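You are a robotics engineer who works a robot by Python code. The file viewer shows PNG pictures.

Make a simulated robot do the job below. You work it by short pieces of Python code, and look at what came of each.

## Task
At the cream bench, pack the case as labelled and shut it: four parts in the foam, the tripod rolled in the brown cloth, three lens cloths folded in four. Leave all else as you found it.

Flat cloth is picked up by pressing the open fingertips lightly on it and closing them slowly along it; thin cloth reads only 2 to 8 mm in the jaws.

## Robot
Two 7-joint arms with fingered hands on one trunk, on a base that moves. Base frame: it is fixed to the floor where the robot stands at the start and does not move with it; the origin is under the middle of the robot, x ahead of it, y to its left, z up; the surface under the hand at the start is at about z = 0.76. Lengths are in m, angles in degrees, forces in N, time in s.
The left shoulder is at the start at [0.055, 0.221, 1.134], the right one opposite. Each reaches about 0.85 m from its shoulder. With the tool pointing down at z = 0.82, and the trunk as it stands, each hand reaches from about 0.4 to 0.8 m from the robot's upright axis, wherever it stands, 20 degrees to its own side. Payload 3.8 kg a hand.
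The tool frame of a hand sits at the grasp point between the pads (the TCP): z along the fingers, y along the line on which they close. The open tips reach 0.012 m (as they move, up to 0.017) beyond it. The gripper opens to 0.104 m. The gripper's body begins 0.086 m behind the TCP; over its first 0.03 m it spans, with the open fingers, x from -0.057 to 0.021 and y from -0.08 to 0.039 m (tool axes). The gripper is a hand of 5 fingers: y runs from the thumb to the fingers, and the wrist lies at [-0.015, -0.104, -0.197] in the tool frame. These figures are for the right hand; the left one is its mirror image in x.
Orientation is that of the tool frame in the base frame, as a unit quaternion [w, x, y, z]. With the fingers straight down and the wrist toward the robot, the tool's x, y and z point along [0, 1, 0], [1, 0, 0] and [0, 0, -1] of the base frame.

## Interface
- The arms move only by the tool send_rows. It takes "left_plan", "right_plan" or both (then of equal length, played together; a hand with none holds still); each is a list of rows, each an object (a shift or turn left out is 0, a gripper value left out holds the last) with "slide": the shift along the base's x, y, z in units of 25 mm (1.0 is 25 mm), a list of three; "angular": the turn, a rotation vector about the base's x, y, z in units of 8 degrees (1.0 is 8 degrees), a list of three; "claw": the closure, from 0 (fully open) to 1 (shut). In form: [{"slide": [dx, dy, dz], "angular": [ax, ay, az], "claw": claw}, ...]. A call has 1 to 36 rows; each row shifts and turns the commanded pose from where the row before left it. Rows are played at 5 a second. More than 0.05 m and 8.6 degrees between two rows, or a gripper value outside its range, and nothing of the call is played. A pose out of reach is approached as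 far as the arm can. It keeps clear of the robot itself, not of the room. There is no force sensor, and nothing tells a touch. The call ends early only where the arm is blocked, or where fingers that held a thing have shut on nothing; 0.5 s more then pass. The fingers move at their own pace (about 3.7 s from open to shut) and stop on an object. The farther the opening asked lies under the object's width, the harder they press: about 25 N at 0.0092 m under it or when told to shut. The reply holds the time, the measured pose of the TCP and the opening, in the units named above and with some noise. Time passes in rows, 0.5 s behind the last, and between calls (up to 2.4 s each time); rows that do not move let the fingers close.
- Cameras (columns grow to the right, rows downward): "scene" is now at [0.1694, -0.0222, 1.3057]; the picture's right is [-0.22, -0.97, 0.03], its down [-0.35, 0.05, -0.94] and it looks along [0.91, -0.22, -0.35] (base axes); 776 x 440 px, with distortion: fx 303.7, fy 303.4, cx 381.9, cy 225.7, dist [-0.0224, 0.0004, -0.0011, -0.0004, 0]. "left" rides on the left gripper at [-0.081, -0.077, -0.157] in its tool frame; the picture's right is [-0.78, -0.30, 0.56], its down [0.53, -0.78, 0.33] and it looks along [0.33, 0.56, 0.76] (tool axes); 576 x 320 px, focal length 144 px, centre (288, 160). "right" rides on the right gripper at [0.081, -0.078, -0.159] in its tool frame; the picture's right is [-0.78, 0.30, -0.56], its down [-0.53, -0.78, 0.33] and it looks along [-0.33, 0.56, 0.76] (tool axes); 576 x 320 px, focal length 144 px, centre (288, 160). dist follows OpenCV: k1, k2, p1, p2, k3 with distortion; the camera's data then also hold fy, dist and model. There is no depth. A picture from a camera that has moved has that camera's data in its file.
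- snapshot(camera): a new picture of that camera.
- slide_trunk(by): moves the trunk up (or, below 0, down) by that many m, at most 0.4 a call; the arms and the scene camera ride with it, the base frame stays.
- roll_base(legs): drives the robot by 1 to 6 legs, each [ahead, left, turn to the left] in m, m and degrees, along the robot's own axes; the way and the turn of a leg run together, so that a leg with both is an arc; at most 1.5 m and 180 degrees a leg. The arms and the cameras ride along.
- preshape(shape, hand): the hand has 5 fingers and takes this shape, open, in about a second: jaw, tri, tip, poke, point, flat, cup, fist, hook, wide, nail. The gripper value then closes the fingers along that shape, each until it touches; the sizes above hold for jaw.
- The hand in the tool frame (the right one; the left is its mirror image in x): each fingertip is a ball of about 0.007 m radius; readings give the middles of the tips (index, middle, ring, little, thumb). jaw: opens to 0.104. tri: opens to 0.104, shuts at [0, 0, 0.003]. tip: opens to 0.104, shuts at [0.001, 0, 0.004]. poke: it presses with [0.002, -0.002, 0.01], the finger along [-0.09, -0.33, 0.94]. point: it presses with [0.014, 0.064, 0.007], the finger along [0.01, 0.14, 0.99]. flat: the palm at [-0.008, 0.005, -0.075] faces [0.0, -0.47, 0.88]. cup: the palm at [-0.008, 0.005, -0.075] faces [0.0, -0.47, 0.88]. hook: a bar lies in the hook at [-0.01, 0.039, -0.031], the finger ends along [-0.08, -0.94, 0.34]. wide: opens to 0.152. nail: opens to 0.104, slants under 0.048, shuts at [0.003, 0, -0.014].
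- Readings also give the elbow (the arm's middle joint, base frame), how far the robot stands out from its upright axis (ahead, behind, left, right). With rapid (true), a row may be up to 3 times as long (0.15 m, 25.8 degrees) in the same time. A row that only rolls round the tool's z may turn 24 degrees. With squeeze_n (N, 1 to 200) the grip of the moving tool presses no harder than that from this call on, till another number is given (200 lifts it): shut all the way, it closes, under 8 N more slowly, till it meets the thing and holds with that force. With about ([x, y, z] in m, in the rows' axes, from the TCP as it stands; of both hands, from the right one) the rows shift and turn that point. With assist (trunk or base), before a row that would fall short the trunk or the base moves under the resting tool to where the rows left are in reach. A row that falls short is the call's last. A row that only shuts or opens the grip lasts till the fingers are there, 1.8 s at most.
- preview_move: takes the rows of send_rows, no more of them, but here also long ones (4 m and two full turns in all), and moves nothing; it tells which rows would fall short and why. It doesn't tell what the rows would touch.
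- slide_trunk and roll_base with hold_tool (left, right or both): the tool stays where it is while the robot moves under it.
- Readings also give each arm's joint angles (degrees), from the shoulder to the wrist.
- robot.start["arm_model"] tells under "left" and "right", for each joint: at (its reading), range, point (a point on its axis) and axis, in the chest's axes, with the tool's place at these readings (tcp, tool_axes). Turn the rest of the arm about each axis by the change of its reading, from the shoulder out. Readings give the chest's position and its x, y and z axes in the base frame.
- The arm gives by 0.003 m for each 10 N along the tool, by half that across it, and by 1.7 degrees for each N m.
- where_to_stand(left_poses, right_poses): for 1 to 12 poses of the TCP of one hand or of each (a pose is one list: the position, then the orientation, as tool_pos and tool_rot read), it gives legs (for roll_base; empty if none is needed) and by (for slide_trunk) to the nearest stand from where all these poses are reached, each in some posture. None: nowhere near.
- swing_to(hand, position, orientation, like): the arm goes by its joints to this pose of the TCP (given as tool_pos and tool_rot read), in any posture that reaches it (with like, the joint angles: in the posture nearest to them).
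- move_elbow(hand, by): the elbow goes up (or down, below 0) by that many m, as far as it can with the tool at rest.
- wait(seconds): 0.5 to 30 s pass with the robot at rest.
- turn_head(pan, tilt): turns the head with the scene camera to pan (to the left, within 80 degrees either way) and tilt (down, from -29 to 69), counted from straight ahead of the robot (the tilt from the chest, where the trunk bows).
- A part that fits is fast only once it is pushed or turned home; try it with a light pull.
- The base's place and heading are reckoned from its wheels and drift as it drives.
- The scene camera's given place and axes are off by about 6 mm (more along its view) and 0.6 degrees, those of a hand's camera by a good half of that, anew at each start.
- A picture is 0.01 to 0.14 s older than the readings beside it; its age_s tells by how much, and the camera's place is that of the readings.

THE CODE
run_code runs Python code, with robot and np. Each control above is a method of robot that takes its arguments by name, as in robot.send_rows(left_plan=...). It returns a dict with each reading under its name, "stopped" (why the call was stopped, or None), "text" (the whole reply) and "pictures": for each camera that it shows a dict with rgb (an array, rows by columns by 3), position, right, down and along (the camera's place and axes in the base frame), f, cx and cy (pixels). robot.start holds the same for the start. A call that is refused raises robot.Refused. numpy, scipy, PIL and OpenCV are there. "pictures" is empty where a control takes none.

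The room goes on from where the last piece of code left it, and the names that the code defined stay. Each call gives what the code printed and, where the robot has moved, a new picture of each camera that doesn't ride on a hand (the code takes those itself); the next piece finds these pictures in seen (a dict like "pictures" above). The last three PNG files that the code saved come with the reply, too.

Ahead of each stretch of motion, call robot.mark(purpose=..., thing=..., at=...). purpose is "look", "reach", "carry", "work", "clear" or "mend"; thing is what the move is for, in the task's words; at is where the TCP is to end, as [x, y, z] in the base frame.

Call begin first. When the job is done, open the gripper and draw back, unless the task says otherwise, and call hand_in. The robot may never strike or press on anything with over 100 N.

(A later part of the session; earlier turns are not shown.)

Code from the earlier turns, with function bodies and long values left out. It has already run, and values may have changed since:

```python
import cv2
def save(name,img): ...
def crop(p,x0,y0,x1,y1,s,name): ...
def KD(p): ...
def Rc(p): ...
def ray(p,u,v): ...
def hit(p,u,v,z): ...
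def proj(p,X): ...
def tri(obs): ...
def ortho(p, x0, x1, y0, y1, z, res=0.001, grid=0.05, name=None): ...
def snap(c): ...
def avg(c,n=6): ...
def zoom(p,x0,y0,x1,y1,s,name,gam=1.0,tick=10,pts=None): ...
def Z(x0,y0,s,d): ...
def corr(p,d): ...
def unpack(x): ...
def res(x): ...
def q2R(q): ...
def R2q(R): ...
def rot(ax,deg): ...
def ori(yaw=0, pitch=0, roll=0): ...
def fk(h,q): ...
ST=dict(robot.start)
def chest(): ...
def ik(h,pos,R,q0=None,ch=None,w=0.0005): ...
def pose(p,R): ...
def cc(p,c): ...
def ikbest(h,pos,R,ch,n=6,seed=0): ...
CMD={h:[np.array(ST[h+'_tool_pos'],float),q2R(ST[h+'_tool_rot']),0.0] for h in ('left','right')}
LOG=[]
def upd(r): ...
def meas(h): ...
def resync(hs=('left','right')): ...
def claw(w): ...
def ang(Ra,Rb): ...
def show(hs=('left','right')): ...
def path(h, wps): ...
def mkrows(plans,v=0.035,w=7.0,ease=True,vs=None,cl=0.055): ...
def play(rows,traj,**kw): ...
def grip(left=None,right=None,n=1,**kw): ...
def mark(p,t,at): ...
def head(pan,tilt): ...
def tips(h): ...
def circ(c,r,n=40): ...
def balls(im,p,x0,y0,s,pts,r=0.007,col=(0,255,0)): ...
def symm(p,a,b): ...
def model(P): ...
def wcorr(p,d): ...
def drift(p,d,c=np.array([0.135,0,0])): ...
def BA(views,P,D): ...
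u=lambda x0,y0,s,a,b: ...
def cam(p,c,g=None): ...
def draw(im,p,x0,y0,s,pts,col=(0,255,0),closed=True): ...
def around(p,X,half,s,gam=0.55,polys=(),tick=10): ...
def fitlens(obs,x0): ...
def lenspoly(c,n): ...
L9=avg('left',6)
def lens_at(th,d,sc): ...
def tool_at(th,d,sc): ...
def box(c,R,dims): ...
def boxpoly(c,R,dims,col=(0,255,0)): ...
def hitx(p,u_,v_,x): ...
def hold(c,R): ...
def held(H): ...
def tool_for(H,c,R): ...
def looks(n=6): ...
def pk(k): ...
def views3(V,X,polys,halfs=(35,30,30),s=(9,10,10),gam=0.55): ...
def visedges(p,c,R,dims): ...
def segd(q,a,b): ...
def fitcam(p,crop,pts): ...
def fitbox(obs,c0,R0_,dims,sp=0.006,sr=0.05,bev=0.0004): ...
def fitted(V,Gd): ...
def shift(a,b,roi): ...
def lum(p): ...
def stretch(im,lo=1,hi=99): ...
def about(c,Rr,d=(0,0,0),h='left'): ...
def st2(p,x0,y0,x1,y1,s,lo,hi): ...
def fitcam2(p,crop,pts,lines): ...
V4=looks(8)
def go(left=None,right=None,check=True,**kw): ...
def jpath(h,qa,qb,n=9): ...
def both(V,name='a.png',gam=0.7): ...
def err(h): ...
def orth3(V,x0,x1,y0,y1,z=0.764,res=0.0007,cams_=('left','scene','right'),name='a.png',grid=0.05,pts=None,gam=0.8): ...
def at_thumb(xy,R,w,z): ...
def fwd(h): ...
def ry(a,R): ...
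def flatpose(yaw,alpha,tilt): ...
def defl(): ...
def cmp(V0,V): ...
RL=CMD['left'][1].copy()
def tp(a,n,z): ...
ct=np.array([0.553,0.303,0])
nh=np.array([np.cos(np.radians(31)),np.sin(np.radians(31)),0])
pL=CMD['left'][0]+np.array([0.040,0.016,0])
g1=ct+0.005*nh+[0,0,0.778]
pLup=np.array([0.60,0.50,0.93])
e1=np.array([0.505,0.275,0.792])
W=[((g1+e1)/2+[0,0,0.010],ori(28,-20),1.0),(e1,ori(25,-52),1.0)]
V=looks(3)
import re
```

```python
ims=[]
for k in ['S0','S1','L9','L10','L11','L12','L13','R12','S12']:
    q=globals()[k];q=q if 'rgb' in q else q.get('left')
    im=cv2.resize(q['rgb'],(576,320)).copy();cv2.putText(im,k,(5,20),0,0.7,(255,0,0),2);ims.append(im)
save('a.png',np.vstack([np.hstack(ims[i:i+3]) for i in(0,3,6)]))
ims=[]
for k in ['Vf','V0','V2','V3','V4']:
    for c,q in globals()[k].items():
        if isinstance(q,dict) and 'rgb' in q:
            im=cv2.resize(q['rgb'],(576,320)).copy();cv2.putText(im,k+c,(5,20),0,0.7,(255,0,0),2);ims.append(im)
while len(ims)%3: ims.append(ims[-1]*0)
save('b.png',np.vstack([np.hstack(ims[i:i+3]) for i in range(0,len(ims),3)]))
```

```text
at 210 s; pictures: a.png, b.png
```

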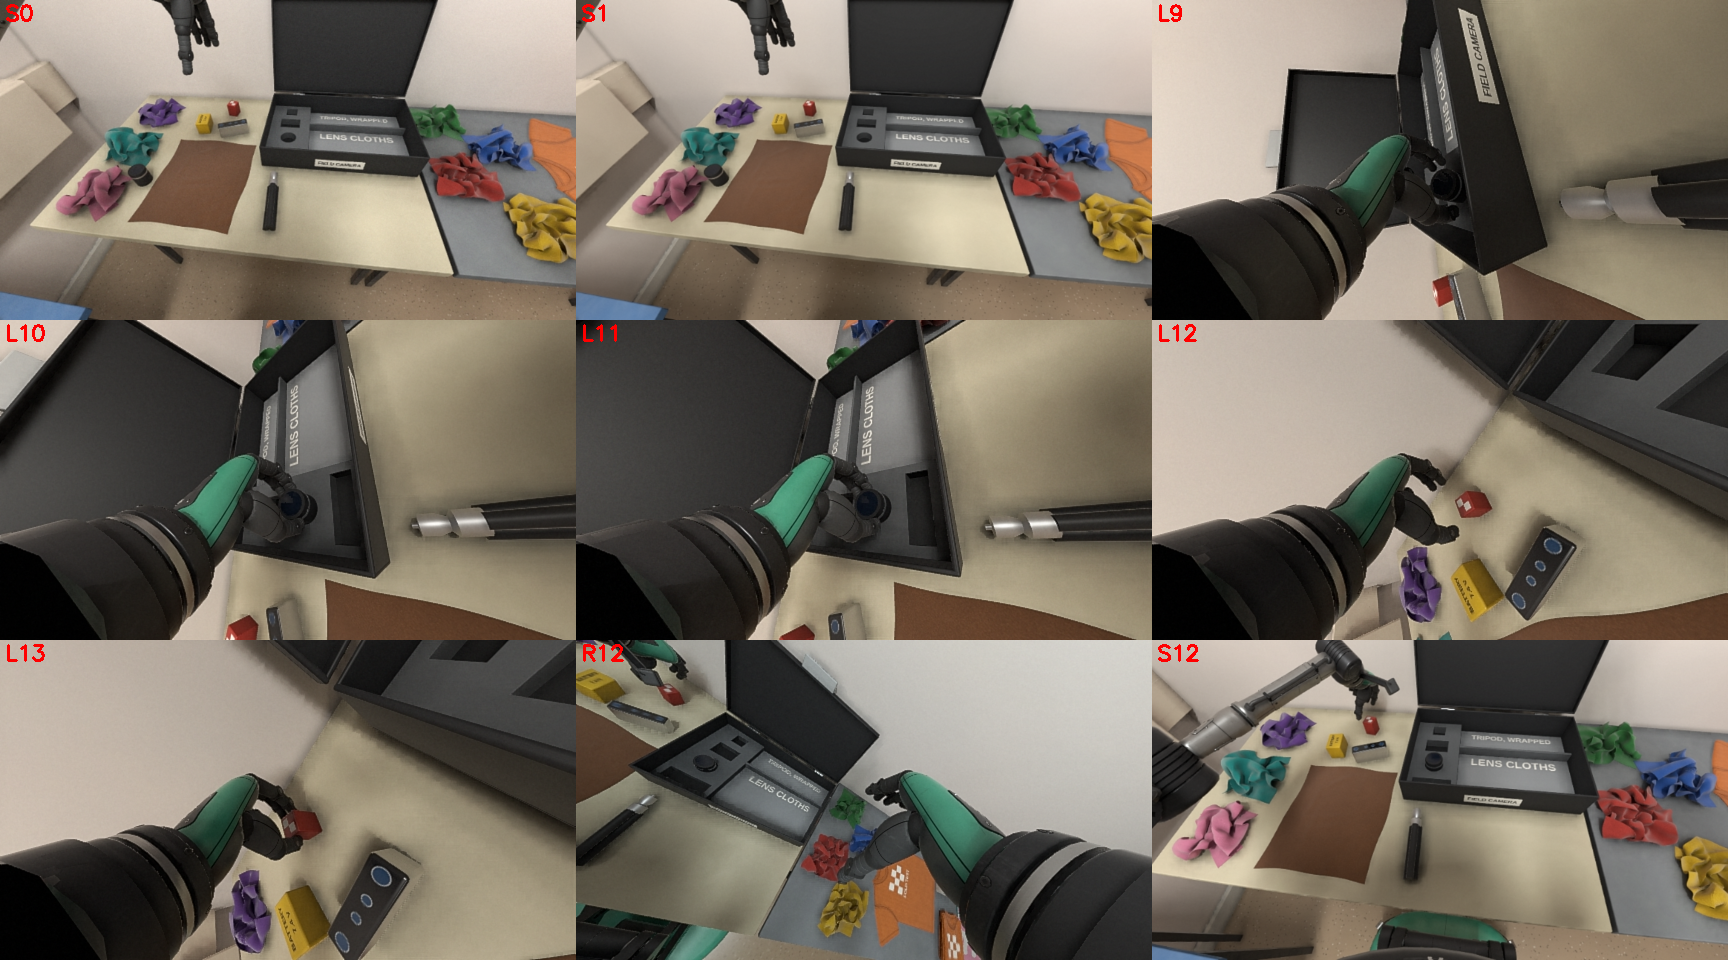

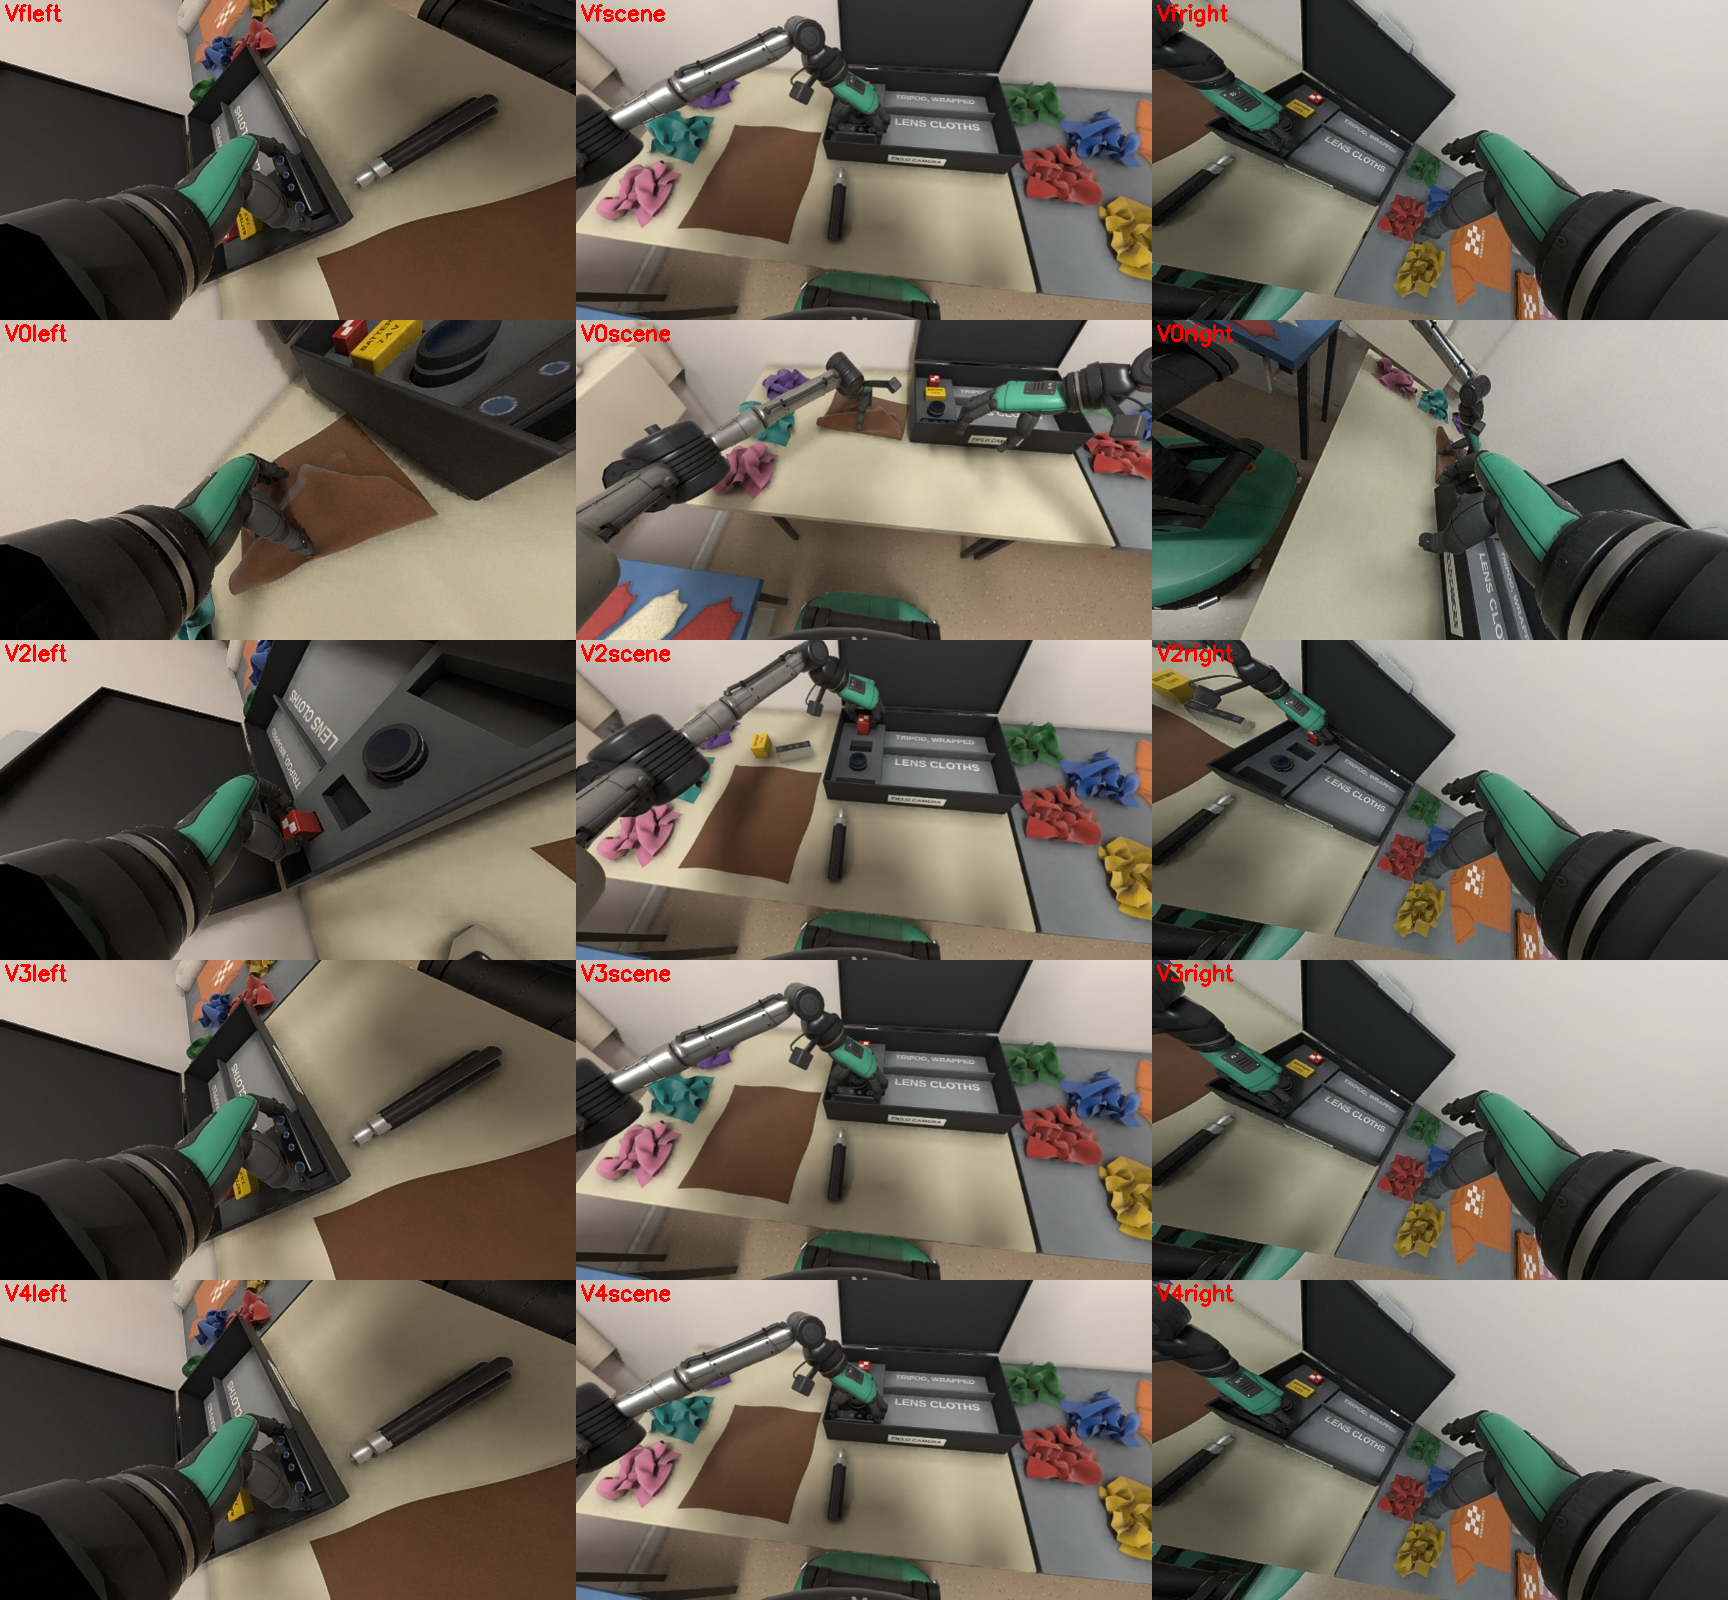

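```python
zoom(V4['left'],335,60,530,200,6,'a.png',gam=0.4)
zoom(L9,395,155,576,250,6,'b.png',gam=0.45)
zoom(V4['scene'],325,200,385,330,7,'c.png',gam=0.4)
```

```text
at 210 s; pictures: a.png, b.png, c.png
```

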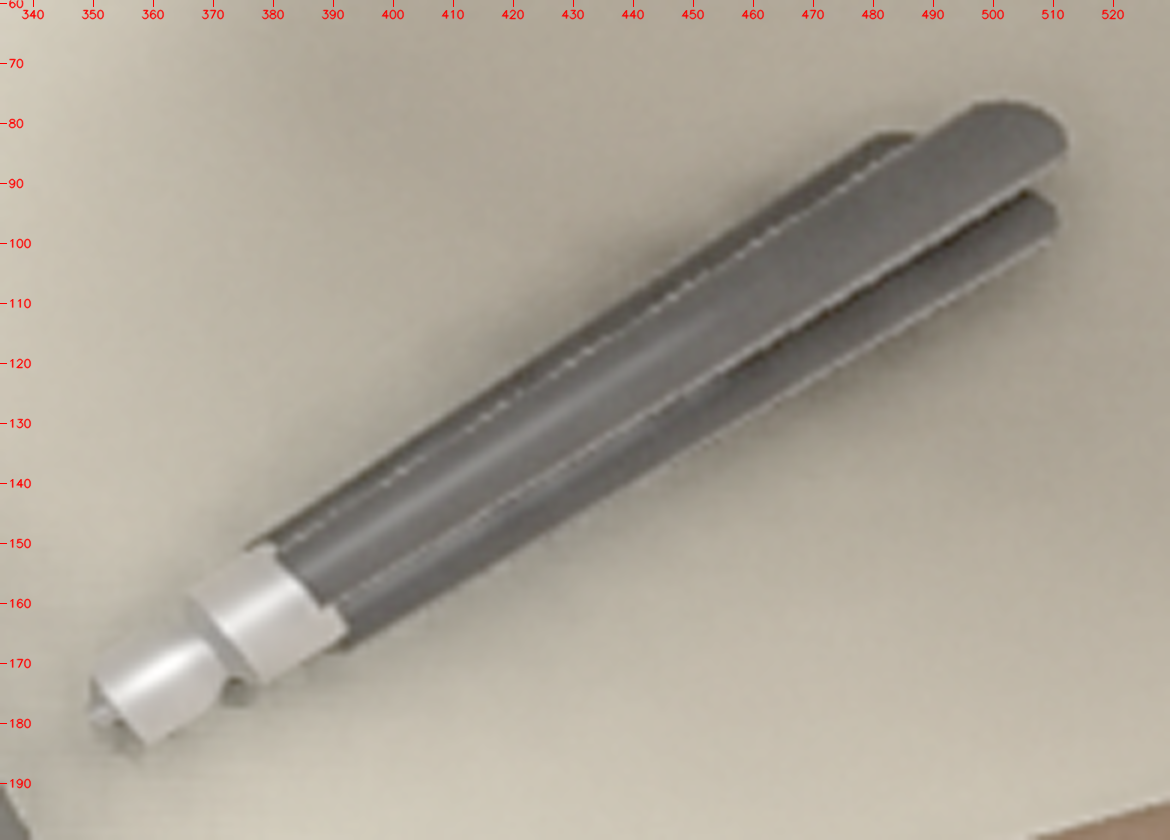

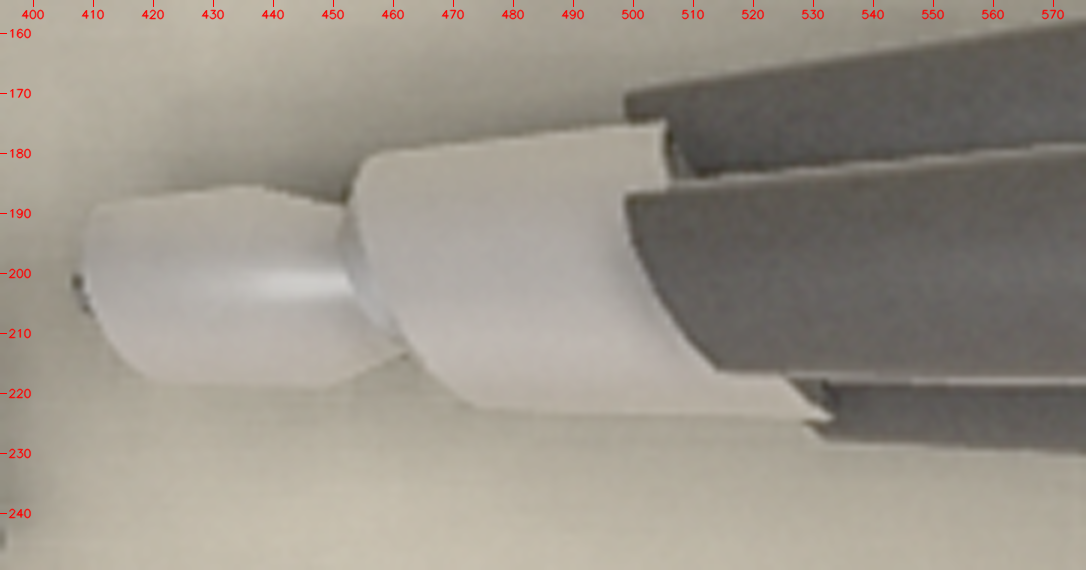

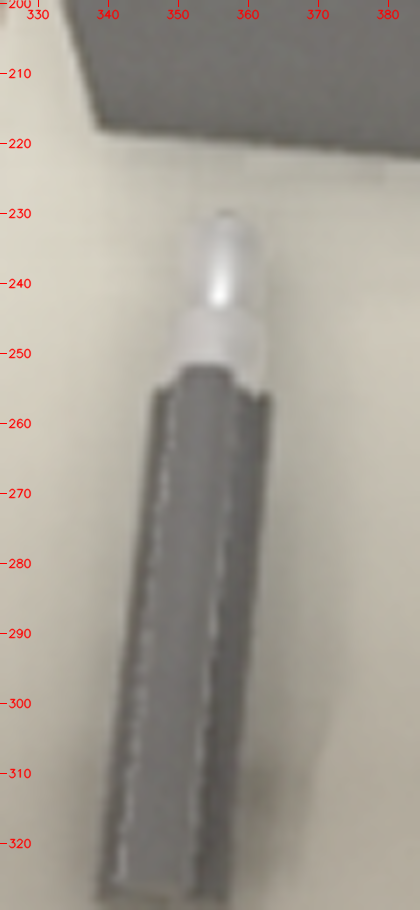

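```python
n25=np.array([np.cos(np.radians(25)),np.sin(np.radians(25)),0])
a1=e1+0.022*n25+[0,0,0.002]
mark('work','brown cloth round the tripod',a1)
go(right=[(a1,ori(25,-44),1.0)],v=0.012)
a2=a1+0.008*n25+[0,0,0.005];a3=np.array([0.575,0.235,0.86])
mark('clear','brown cloth',a3)
go(right=[(a2,ori(25,-40),claw(0.03)),(a2+0.02*n25+[0,0,0.03],ori(30,-28),claw(0.04)),(a3,ori(70,0),claw(0.046))])
show(['right'])
V=looks(3)
orth3(V,0.40,0.72,0.10,0.47,z=0.768,res=0.0007,name='c.png',gam=0.6)
zoom(V['scene'],280,120,460,270,5,'b.png',gam=0.6)
zoom(V['left'],260,60,430,210,6,'a.png',gam=0.5)
```

```text
t 214.5 stopped None
right [0.5739 0.2355 0.8608] err [-1.1  0.5  0.8] ang 0.5 open 0.0445 q [75.8, 29.6, -73.7, 94.0, 76.5, -58.7, -10.9] elb [0.3659, -0.14, 1.0359]
at 215 s; pictures: scene, c.png, b.png, a.png
```

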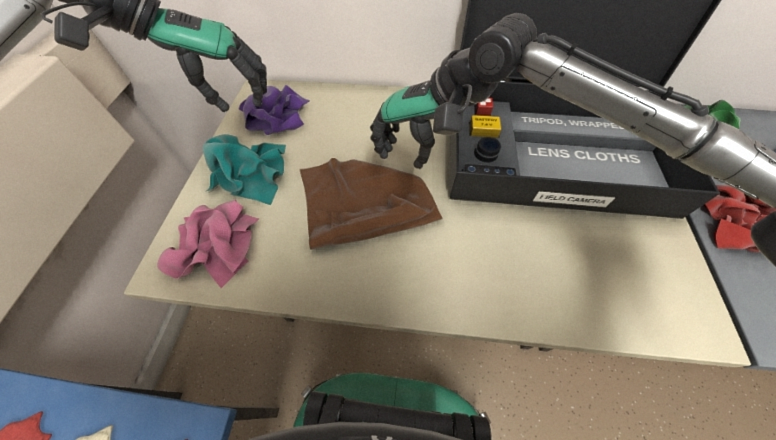

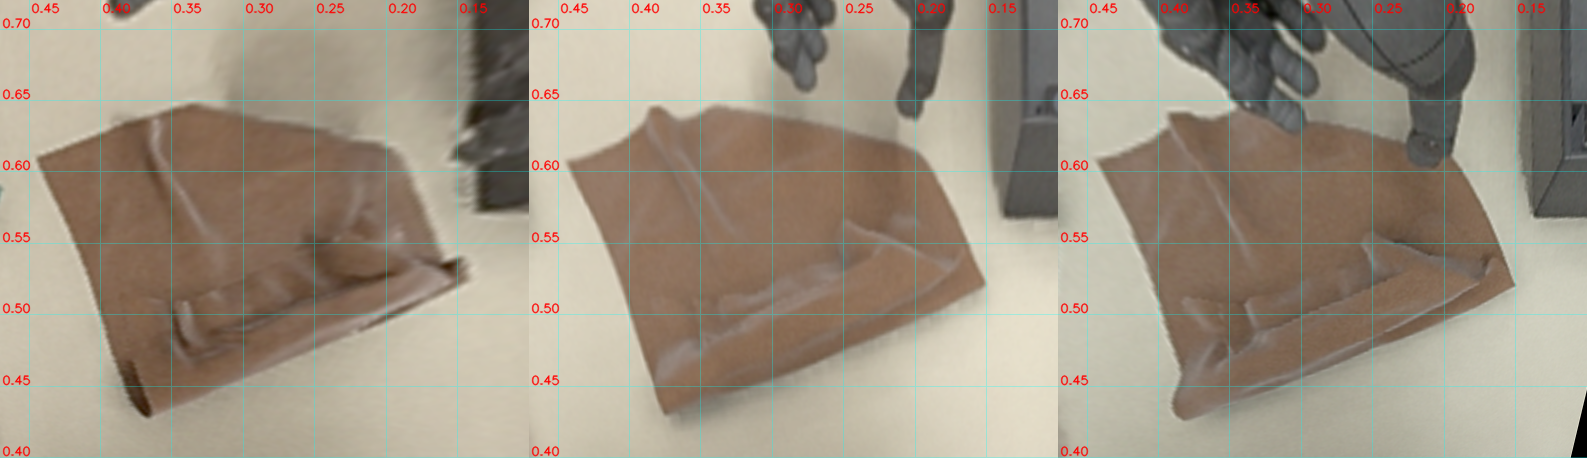

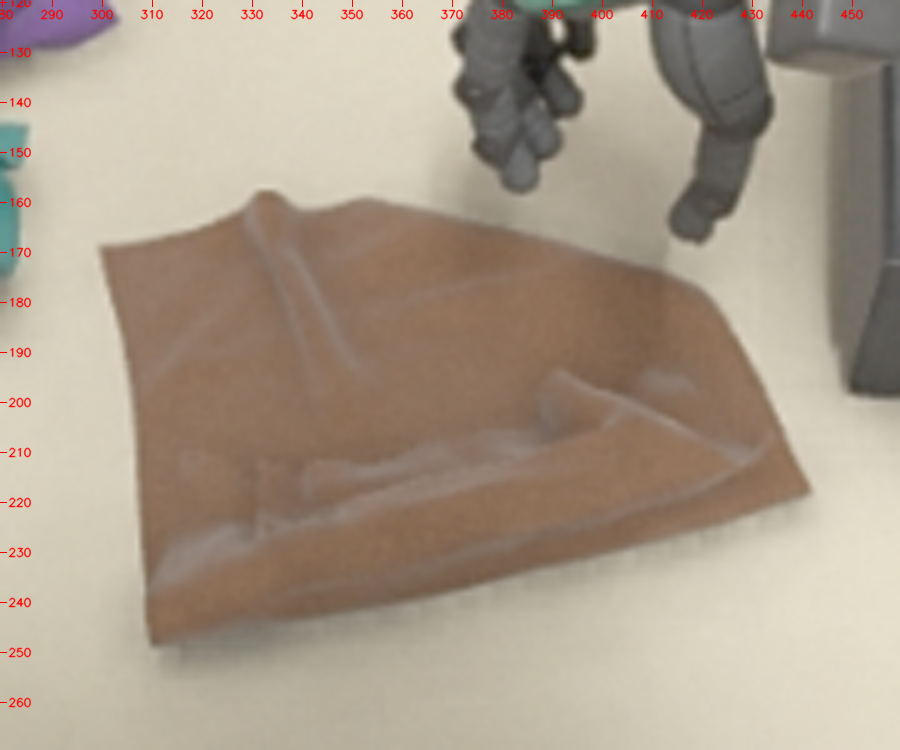

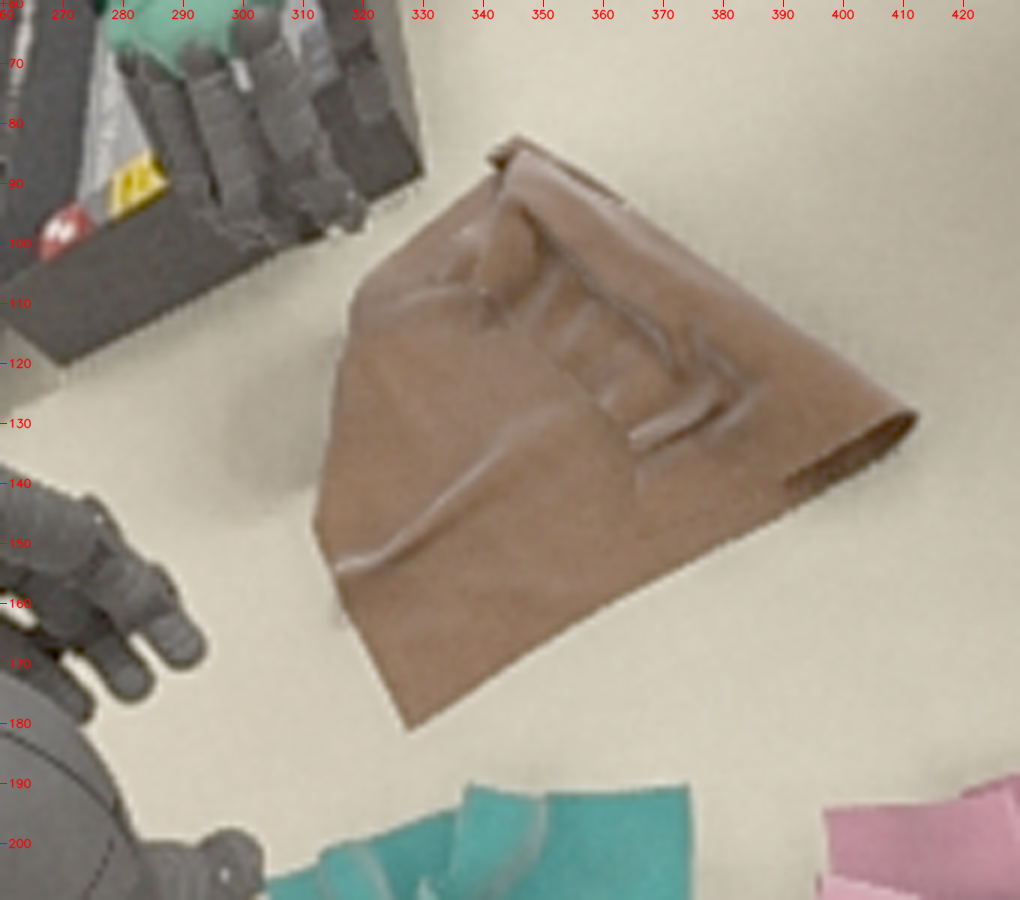

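```python
gl=np.array([0.6026,0.3935,0.7705]);RL=ori(-70,2)
gr=np.array([0.607,0.2645,0.7670]);RR=ori(77,2)
mark('reach','brown cloth',gr)
go(left=[(gl+[0,0.02,0.09],ori(-70,3),claw(0.046)),(gl+[0,0,0.022],RL,claw(0.046))],right=[(gr+[-0.01,-0.012,0.06],ori(75,1),claw(0.042)),(gr+[0,0,0.024],RR,claw(0.042))])
show(['left','right'])
V=looks(3)
pts=np.vstack([tips('left')[[0,1,4]],tips('right')[[0,1,4]]])
orth3(V,0.52,0.70,0.16,0.48,z=0.766,res=0.0006,name='c.png',gam=0.6,pts=pts)
both(V,'a.png',gam=0.6)
```

```text
t 216.3 stopped None
left [0.6026 0.392  0.793 ] err [ 0.  -1.5  0.5] ang 0.1 open 0.0441 q [56.5, 50.8, -54.9, 86.7, 93.6, -60.5, -50.2] elb [0.276, 0.6318, 1.0091]
right [0.6061 0.2649 0.7913] err [-0.9  0.4  0.3] ang 0.2 open 0.0421 q [71.8, 18.9, -75.0, 73.9, 83.0, -53.4, -31.4] elb [0.3742, -0.0889, 1.01]
at 216 s; pictures: scene, c.png, a.png
```

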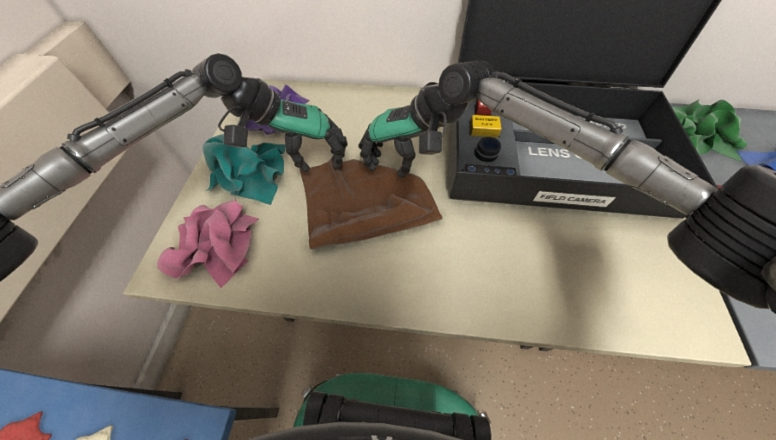

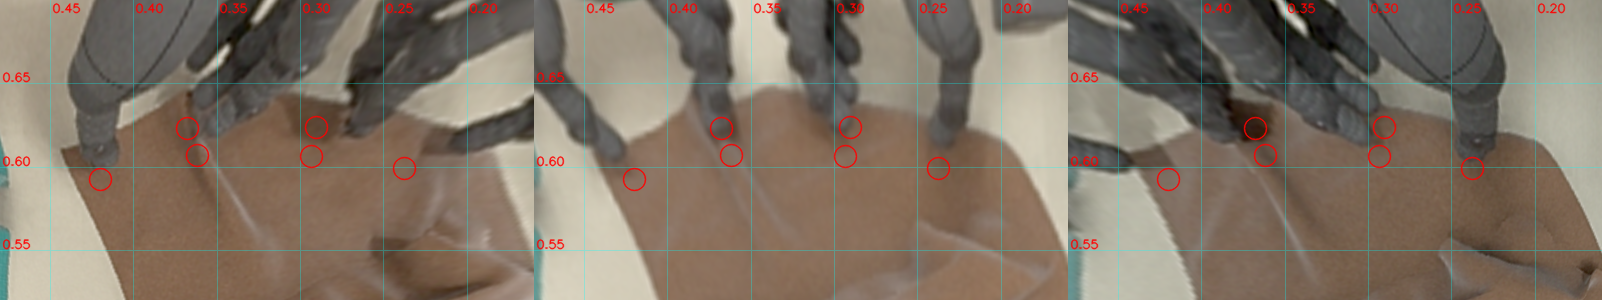

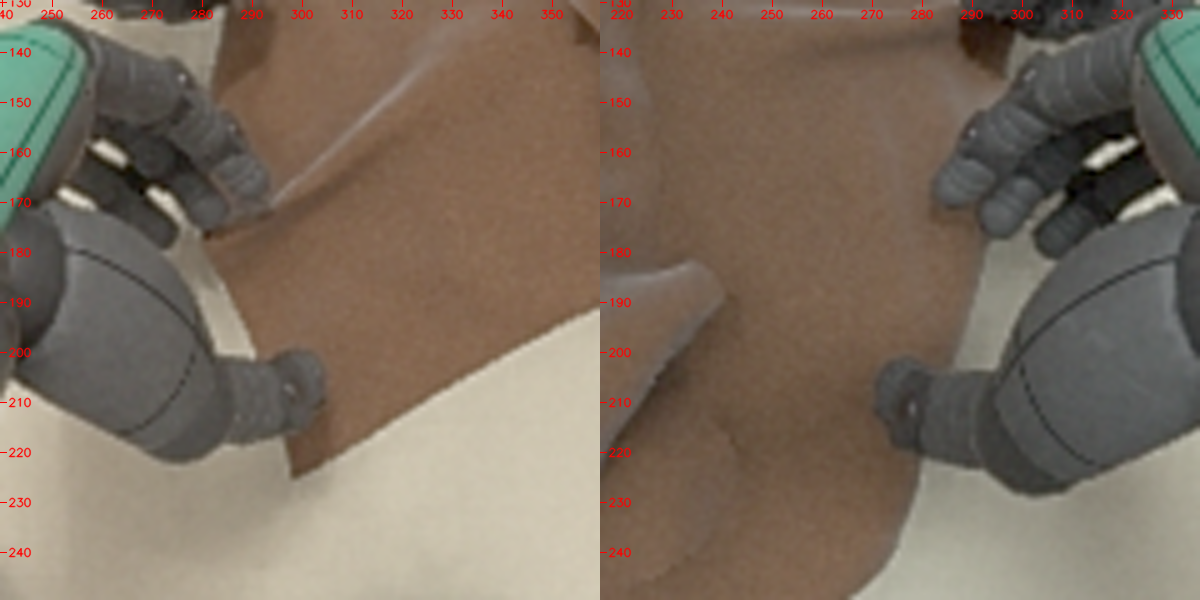

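```python
def pinch(spec,sweep=0.8,dz=-0.001,cl=0.04,sq=15,stop=False):
    # spec: {hand:(pos,R,width)}; press at pos, then the thumb sweeps
    go(**{h:[(p,R,claw(w))] for h,(p,R,w) in spec.items()},v=0.012)
    print('press',{h:np.round((meas(h)[0]-CMD[h][0])*1000,1).tolist() for h in spec})
    if stop: return
    close(spec,sweep,dz,cl,sq)
def close(spec,sweep=0.8,dz=-0.001,cl=0.04,sq=15):
    W={}
    for h,(p,R,w) in spec.items():
        d=R[:,1].copy();d[2]=0;d/=np.linalg.norm(d)
        W[h]=[(np.array(p)+d*w/2*sweep+[0,0,dz],R,1.0)]
    go(**W,cl=cl,ease=False,squeeze_n=sq)
    grip(**{h:1.0 for h in spec},squeeze_n=sq)
    show(list(spec))
print(meas('left'))
gl=gl+[0.001,-0.004,0];gr=gr+[-0.002,-0.002,0]
SP={'left':(gl,RL,0.046),'right':(gr,RR,0.042)}
pinch(SP,stop=True)
```

```text
(array([0.6026, 0.392 , 0.793 ]), array([[ 0.9395,  0.3423,  0.0141],
       [ 0.3426, -0.9389, -0.034 ],
       [ 0.0016,  0.0368, -0.9993]]))
press {'left': [0.0, -1.8, 4.2], 'right': [-1.5, 0.1, 3.1]}
at 217 s; pictures: scene
```

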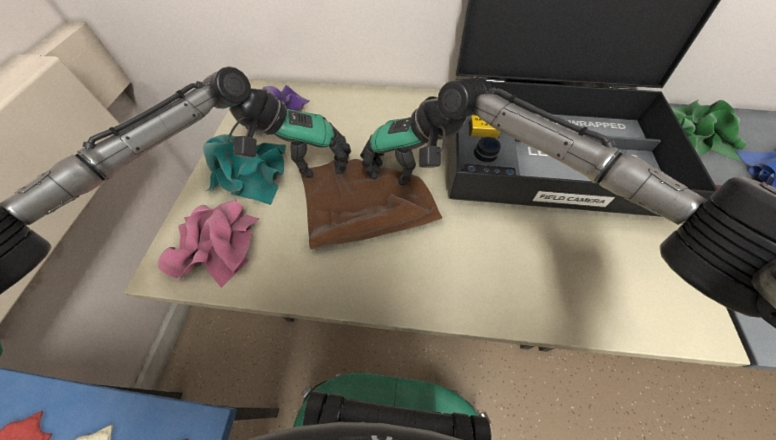

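```python
close(SP,sweep=0.6)
V=looks(2)
both(V,'a.png',gam=0.6)
zoom(V['scene'],280,120,460,270,5,'b.png',gam=0.6)
print(ST['left_fingertips'],ST['right_fingertips'])
```

```text
t 221.0 stopped None
left [0.6091 0.3748 0.773 ] err [ 0.8 -1.7  3.5] ang 0.4 open 0.0055 q [55.9, 47.0, -55.8, 83.6, 91.6, -58.8, -50.6] elb [0.284, 0.618, 0.9979]
right [0.6062 0.2745 0.7685] err [-1.6 -0.3  2.5] ang 0.2 open 0.0082 q [69.9, 16.3, -75.2, 70.2, 82.1, -51.5, -33.2] elb [0.3719, -0.075, 1.0]
[[-0.0072, 0.008, 0.0026], [0.0105, 0.0068, 0.002], [0.0276, 0.005, -0.0005], [0.042, 0.007, -0.0125], [-0.0012, -0.0035, -0.0005]] [[0.0056, 0.01, 0.0037], [-0.0113, 0.0103, 0.003], [-0.0281, 0.0064, 0.0005], [-0.0423, 0.0071, -0.0127], [0.0013, -0.0043, -0.0002]]
at 221 s; pictures: scene, a.png, b.png
```

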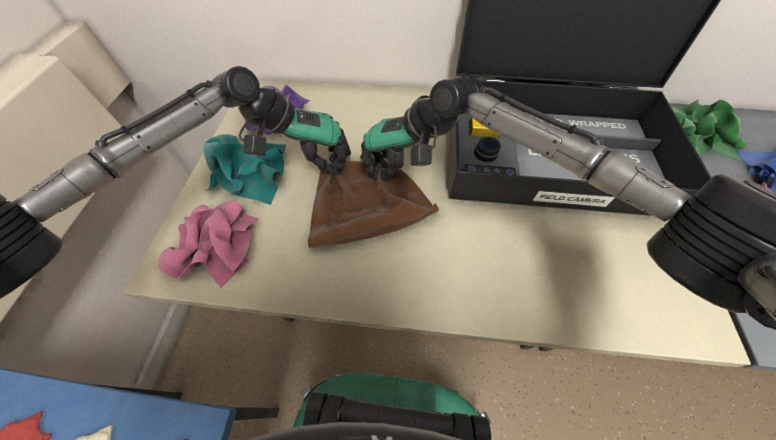

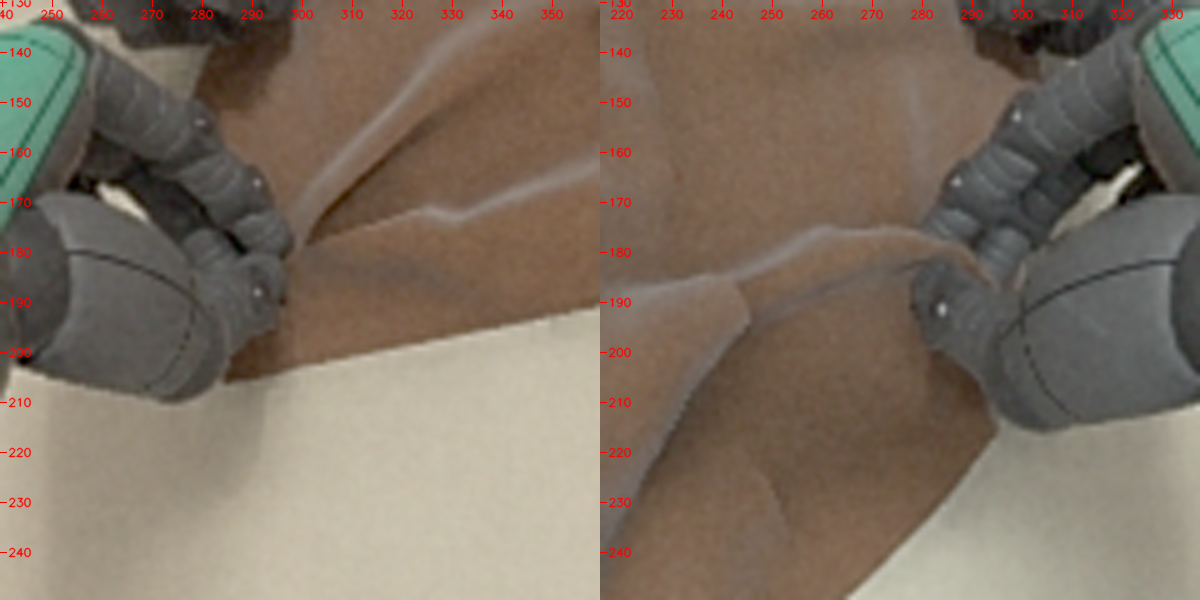

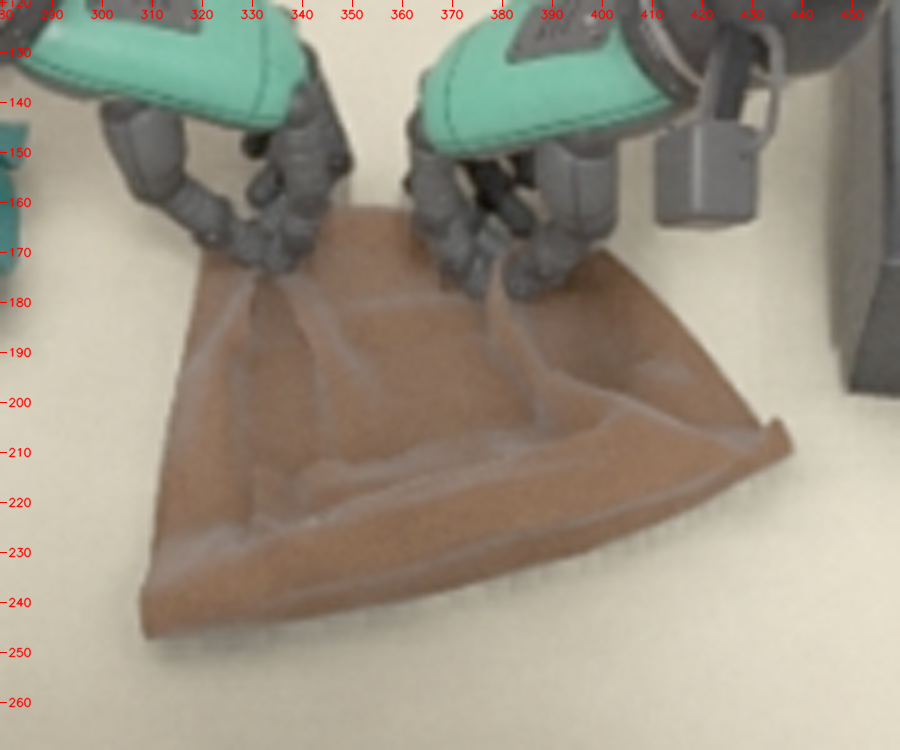

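```python
mark('work','brown cloth round the tripod',CMD['right'][0]+[-0.01,-0.006,0.03])
go(left=[(CMD['left'][0]+[-0.008,0.002,0.035],RL,1.0)],right=[(CMD['right'][0]+[-0.008,-0.008,0.028],RR,1.0)],v=0.012)
show(['left','right'])
V=looks(2)
both(V,'a.png',gam=0.6)
zoom(V['scene'],280,120,460,270,5,'b.png',gam=0.6)
print(ST['left_fingertips'],ST['right_fingertips'])
```

```text
t 222.3 stopped None
left [0.6005 0.3772 0.806 ] err [ 0.2 -1.3  1.5] ang 0.2 open 0.0035 q [58.2, 50.7, -56.1, 89.1, 92.7, -60.5, -46.6] elb [0.2799, 0.632, 1.0129]
right [0.5983 0.2661 0.7941] err [-1.5 -0.7  0.1] ang 0.2 open 0.0062 q [71.2, 19.8, -74.5, 76.6, 81.3, -53.7, -29.3] elb [0.3719, -0.093, 1.0079]
[[-0.007, 0.008, 0.0035], [0.0108, 0.0066, 0.0033], [0.0272, 0.0038, 0.0003], [0.0435, 0.0052, -0.0122], [-0.0007, -0.0021, 0.0003]] [[0.0051, 0.0091, 0.0038], [-0.0111, 0.009, 0.0041], [-0.0274, 0.0048, -0.0001], [-0.042, 0.0072, -0.0123], [0.0014, -0.0043, 0.0016]]
at 222 s; pictures: scene, a.png, b.png
```

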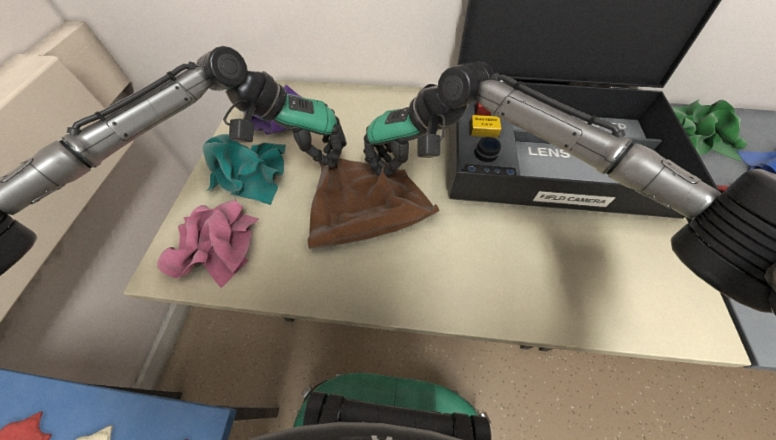

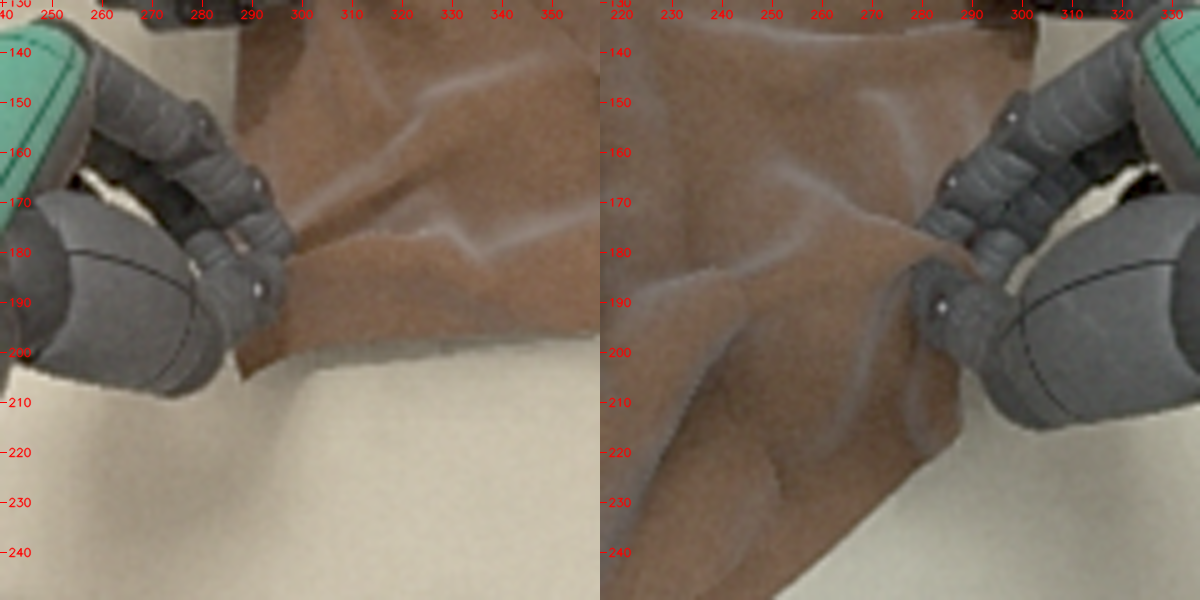

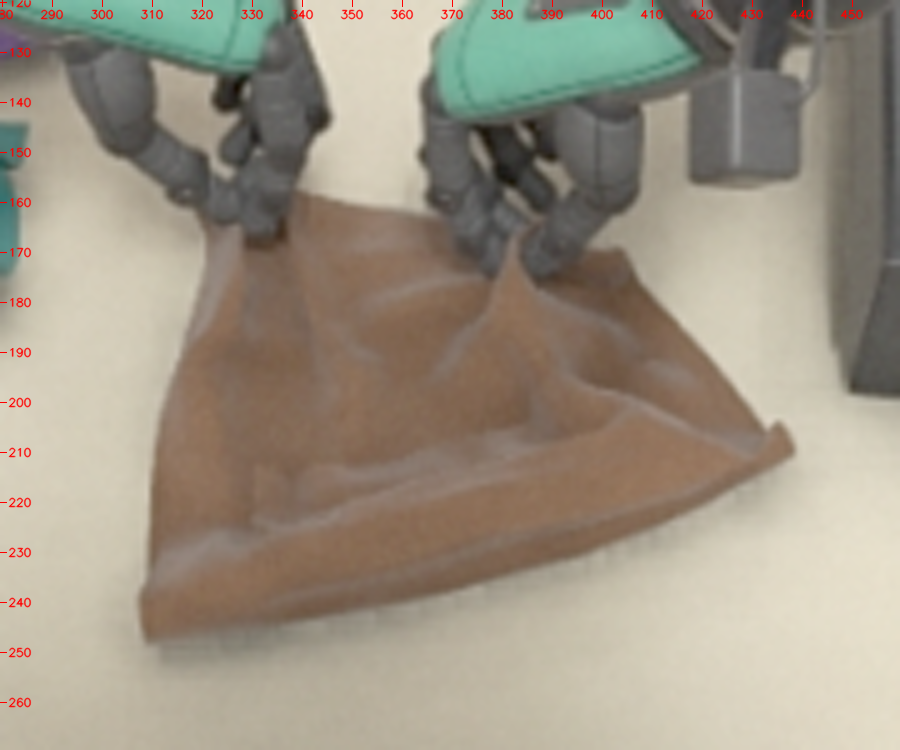

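```python
c0=np.array([0.51,0.285,0]);av=np.array([0.39,-0.92,0]);nf=np.array([0.92,0.39,0])
def tp(a,n,z): return c0+av*a+nf*n+np.array([0,0,z])
WL=[(tp(-0.050,0.07,0.846),RL,1.0),(tp(-0.051,0.0,0.852),RL,1.0),(tp(-0.051,-0.048,0.822),RL,1.0),(tp(-0.051,-0.072,0.790),RL,1.0)]
WR=[(tp(0.053,0.048,0.820),RR,1.0),(tp(0.053,0.005,0.824),RR,1.0),(tp(0.053,-0.02,0.810),RR,1.0),(tp(0.053,-0.033,0.799),RR,1.0)]
mark('work','brown cloth round the tripod',WR[-1][0])
go(left=WL,right=WR,v=0.018)
show(['left','right'])
V=looks(2)
save('a.png',np.vstack([cv2.resize(V[c]['rgb'][60:300,140:440],None,fx=3,fy=3,interpolation=cv2.INTER_CUBIC) for c in('left','right')]))
zoom(V['scene'],280,140,460,290,5,'b.png',gam=0.6)
```

```text
t 225.7 stopped None
left [0.4235 0.3024 0.791 ] err [-0.4 -1.4  1. ] ang 0.2 open 0.0035 q [45.7, 66.4, -62.7, 129.3, 70.0, -46.7, -14.9] elb [0.2098, 0.678, 1.0282]
right [0.4994 0.2229 0.8005] err [-0.9 -0.5  1.5] ang 0.2 open 0.0051 q [66.8, 37.9, -76.7, 106.7, 72.6, -52.0, -14.0] elb [0.3311, -0.1779, 1.0069]
at 226 s; pictures: scene, a.png, b.png
```

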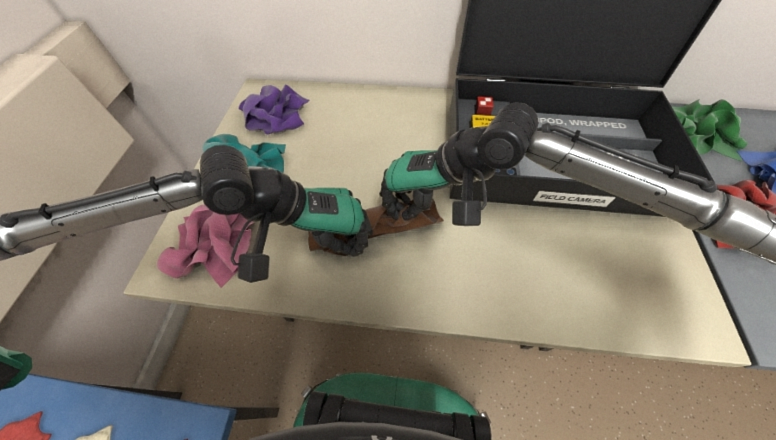

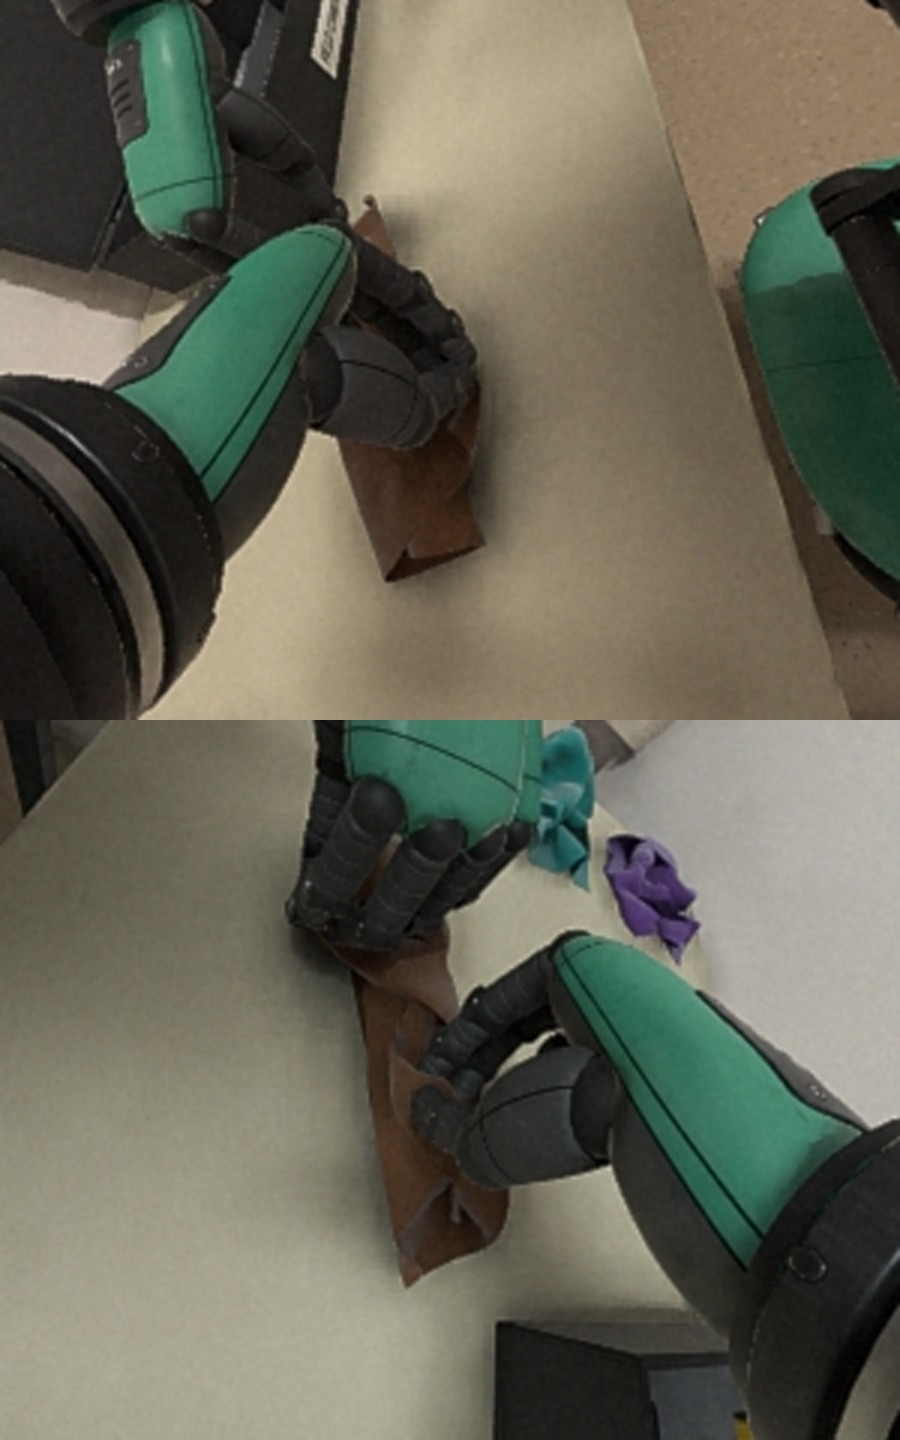

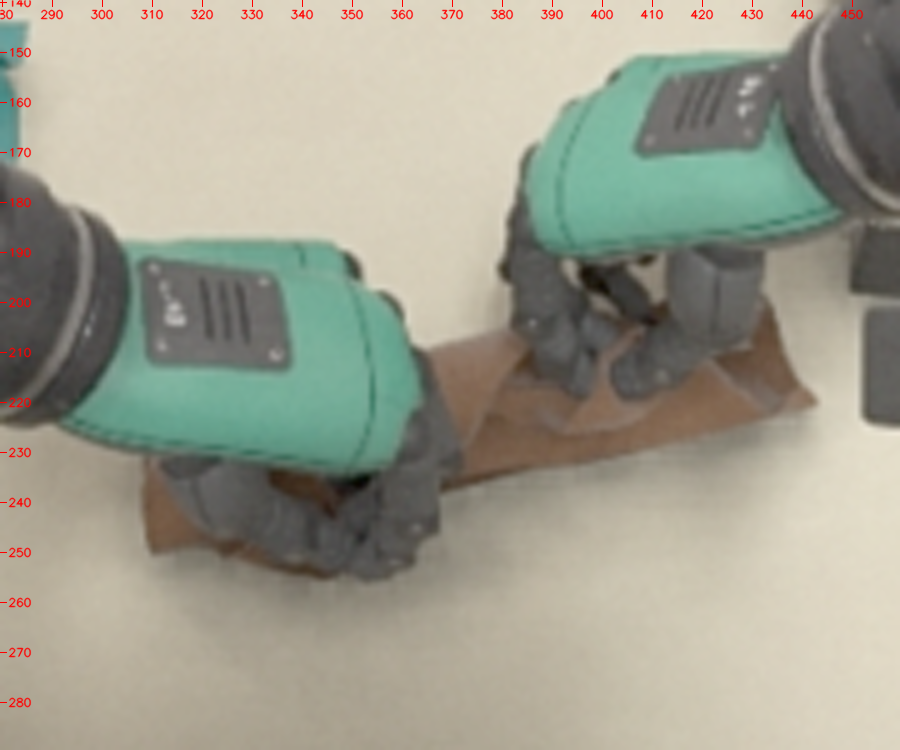

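```python
V=looks(4)
orth3(V,0.38,0.62,0.12,0.44,z=0.772,res=0.0006,name='c.png',gam=0.55,pts=[tp(a,0,0) for a in(-0.085,0,0.085)])
zoom(V['right'],225,120,330,260,7,'a.png',gam=0.5)
zoom(V['left'],240,160,320,265,8,'b.png',gam=0.5)
```

```text
at 226 s; pictures: c.png, a.png, b.png
```

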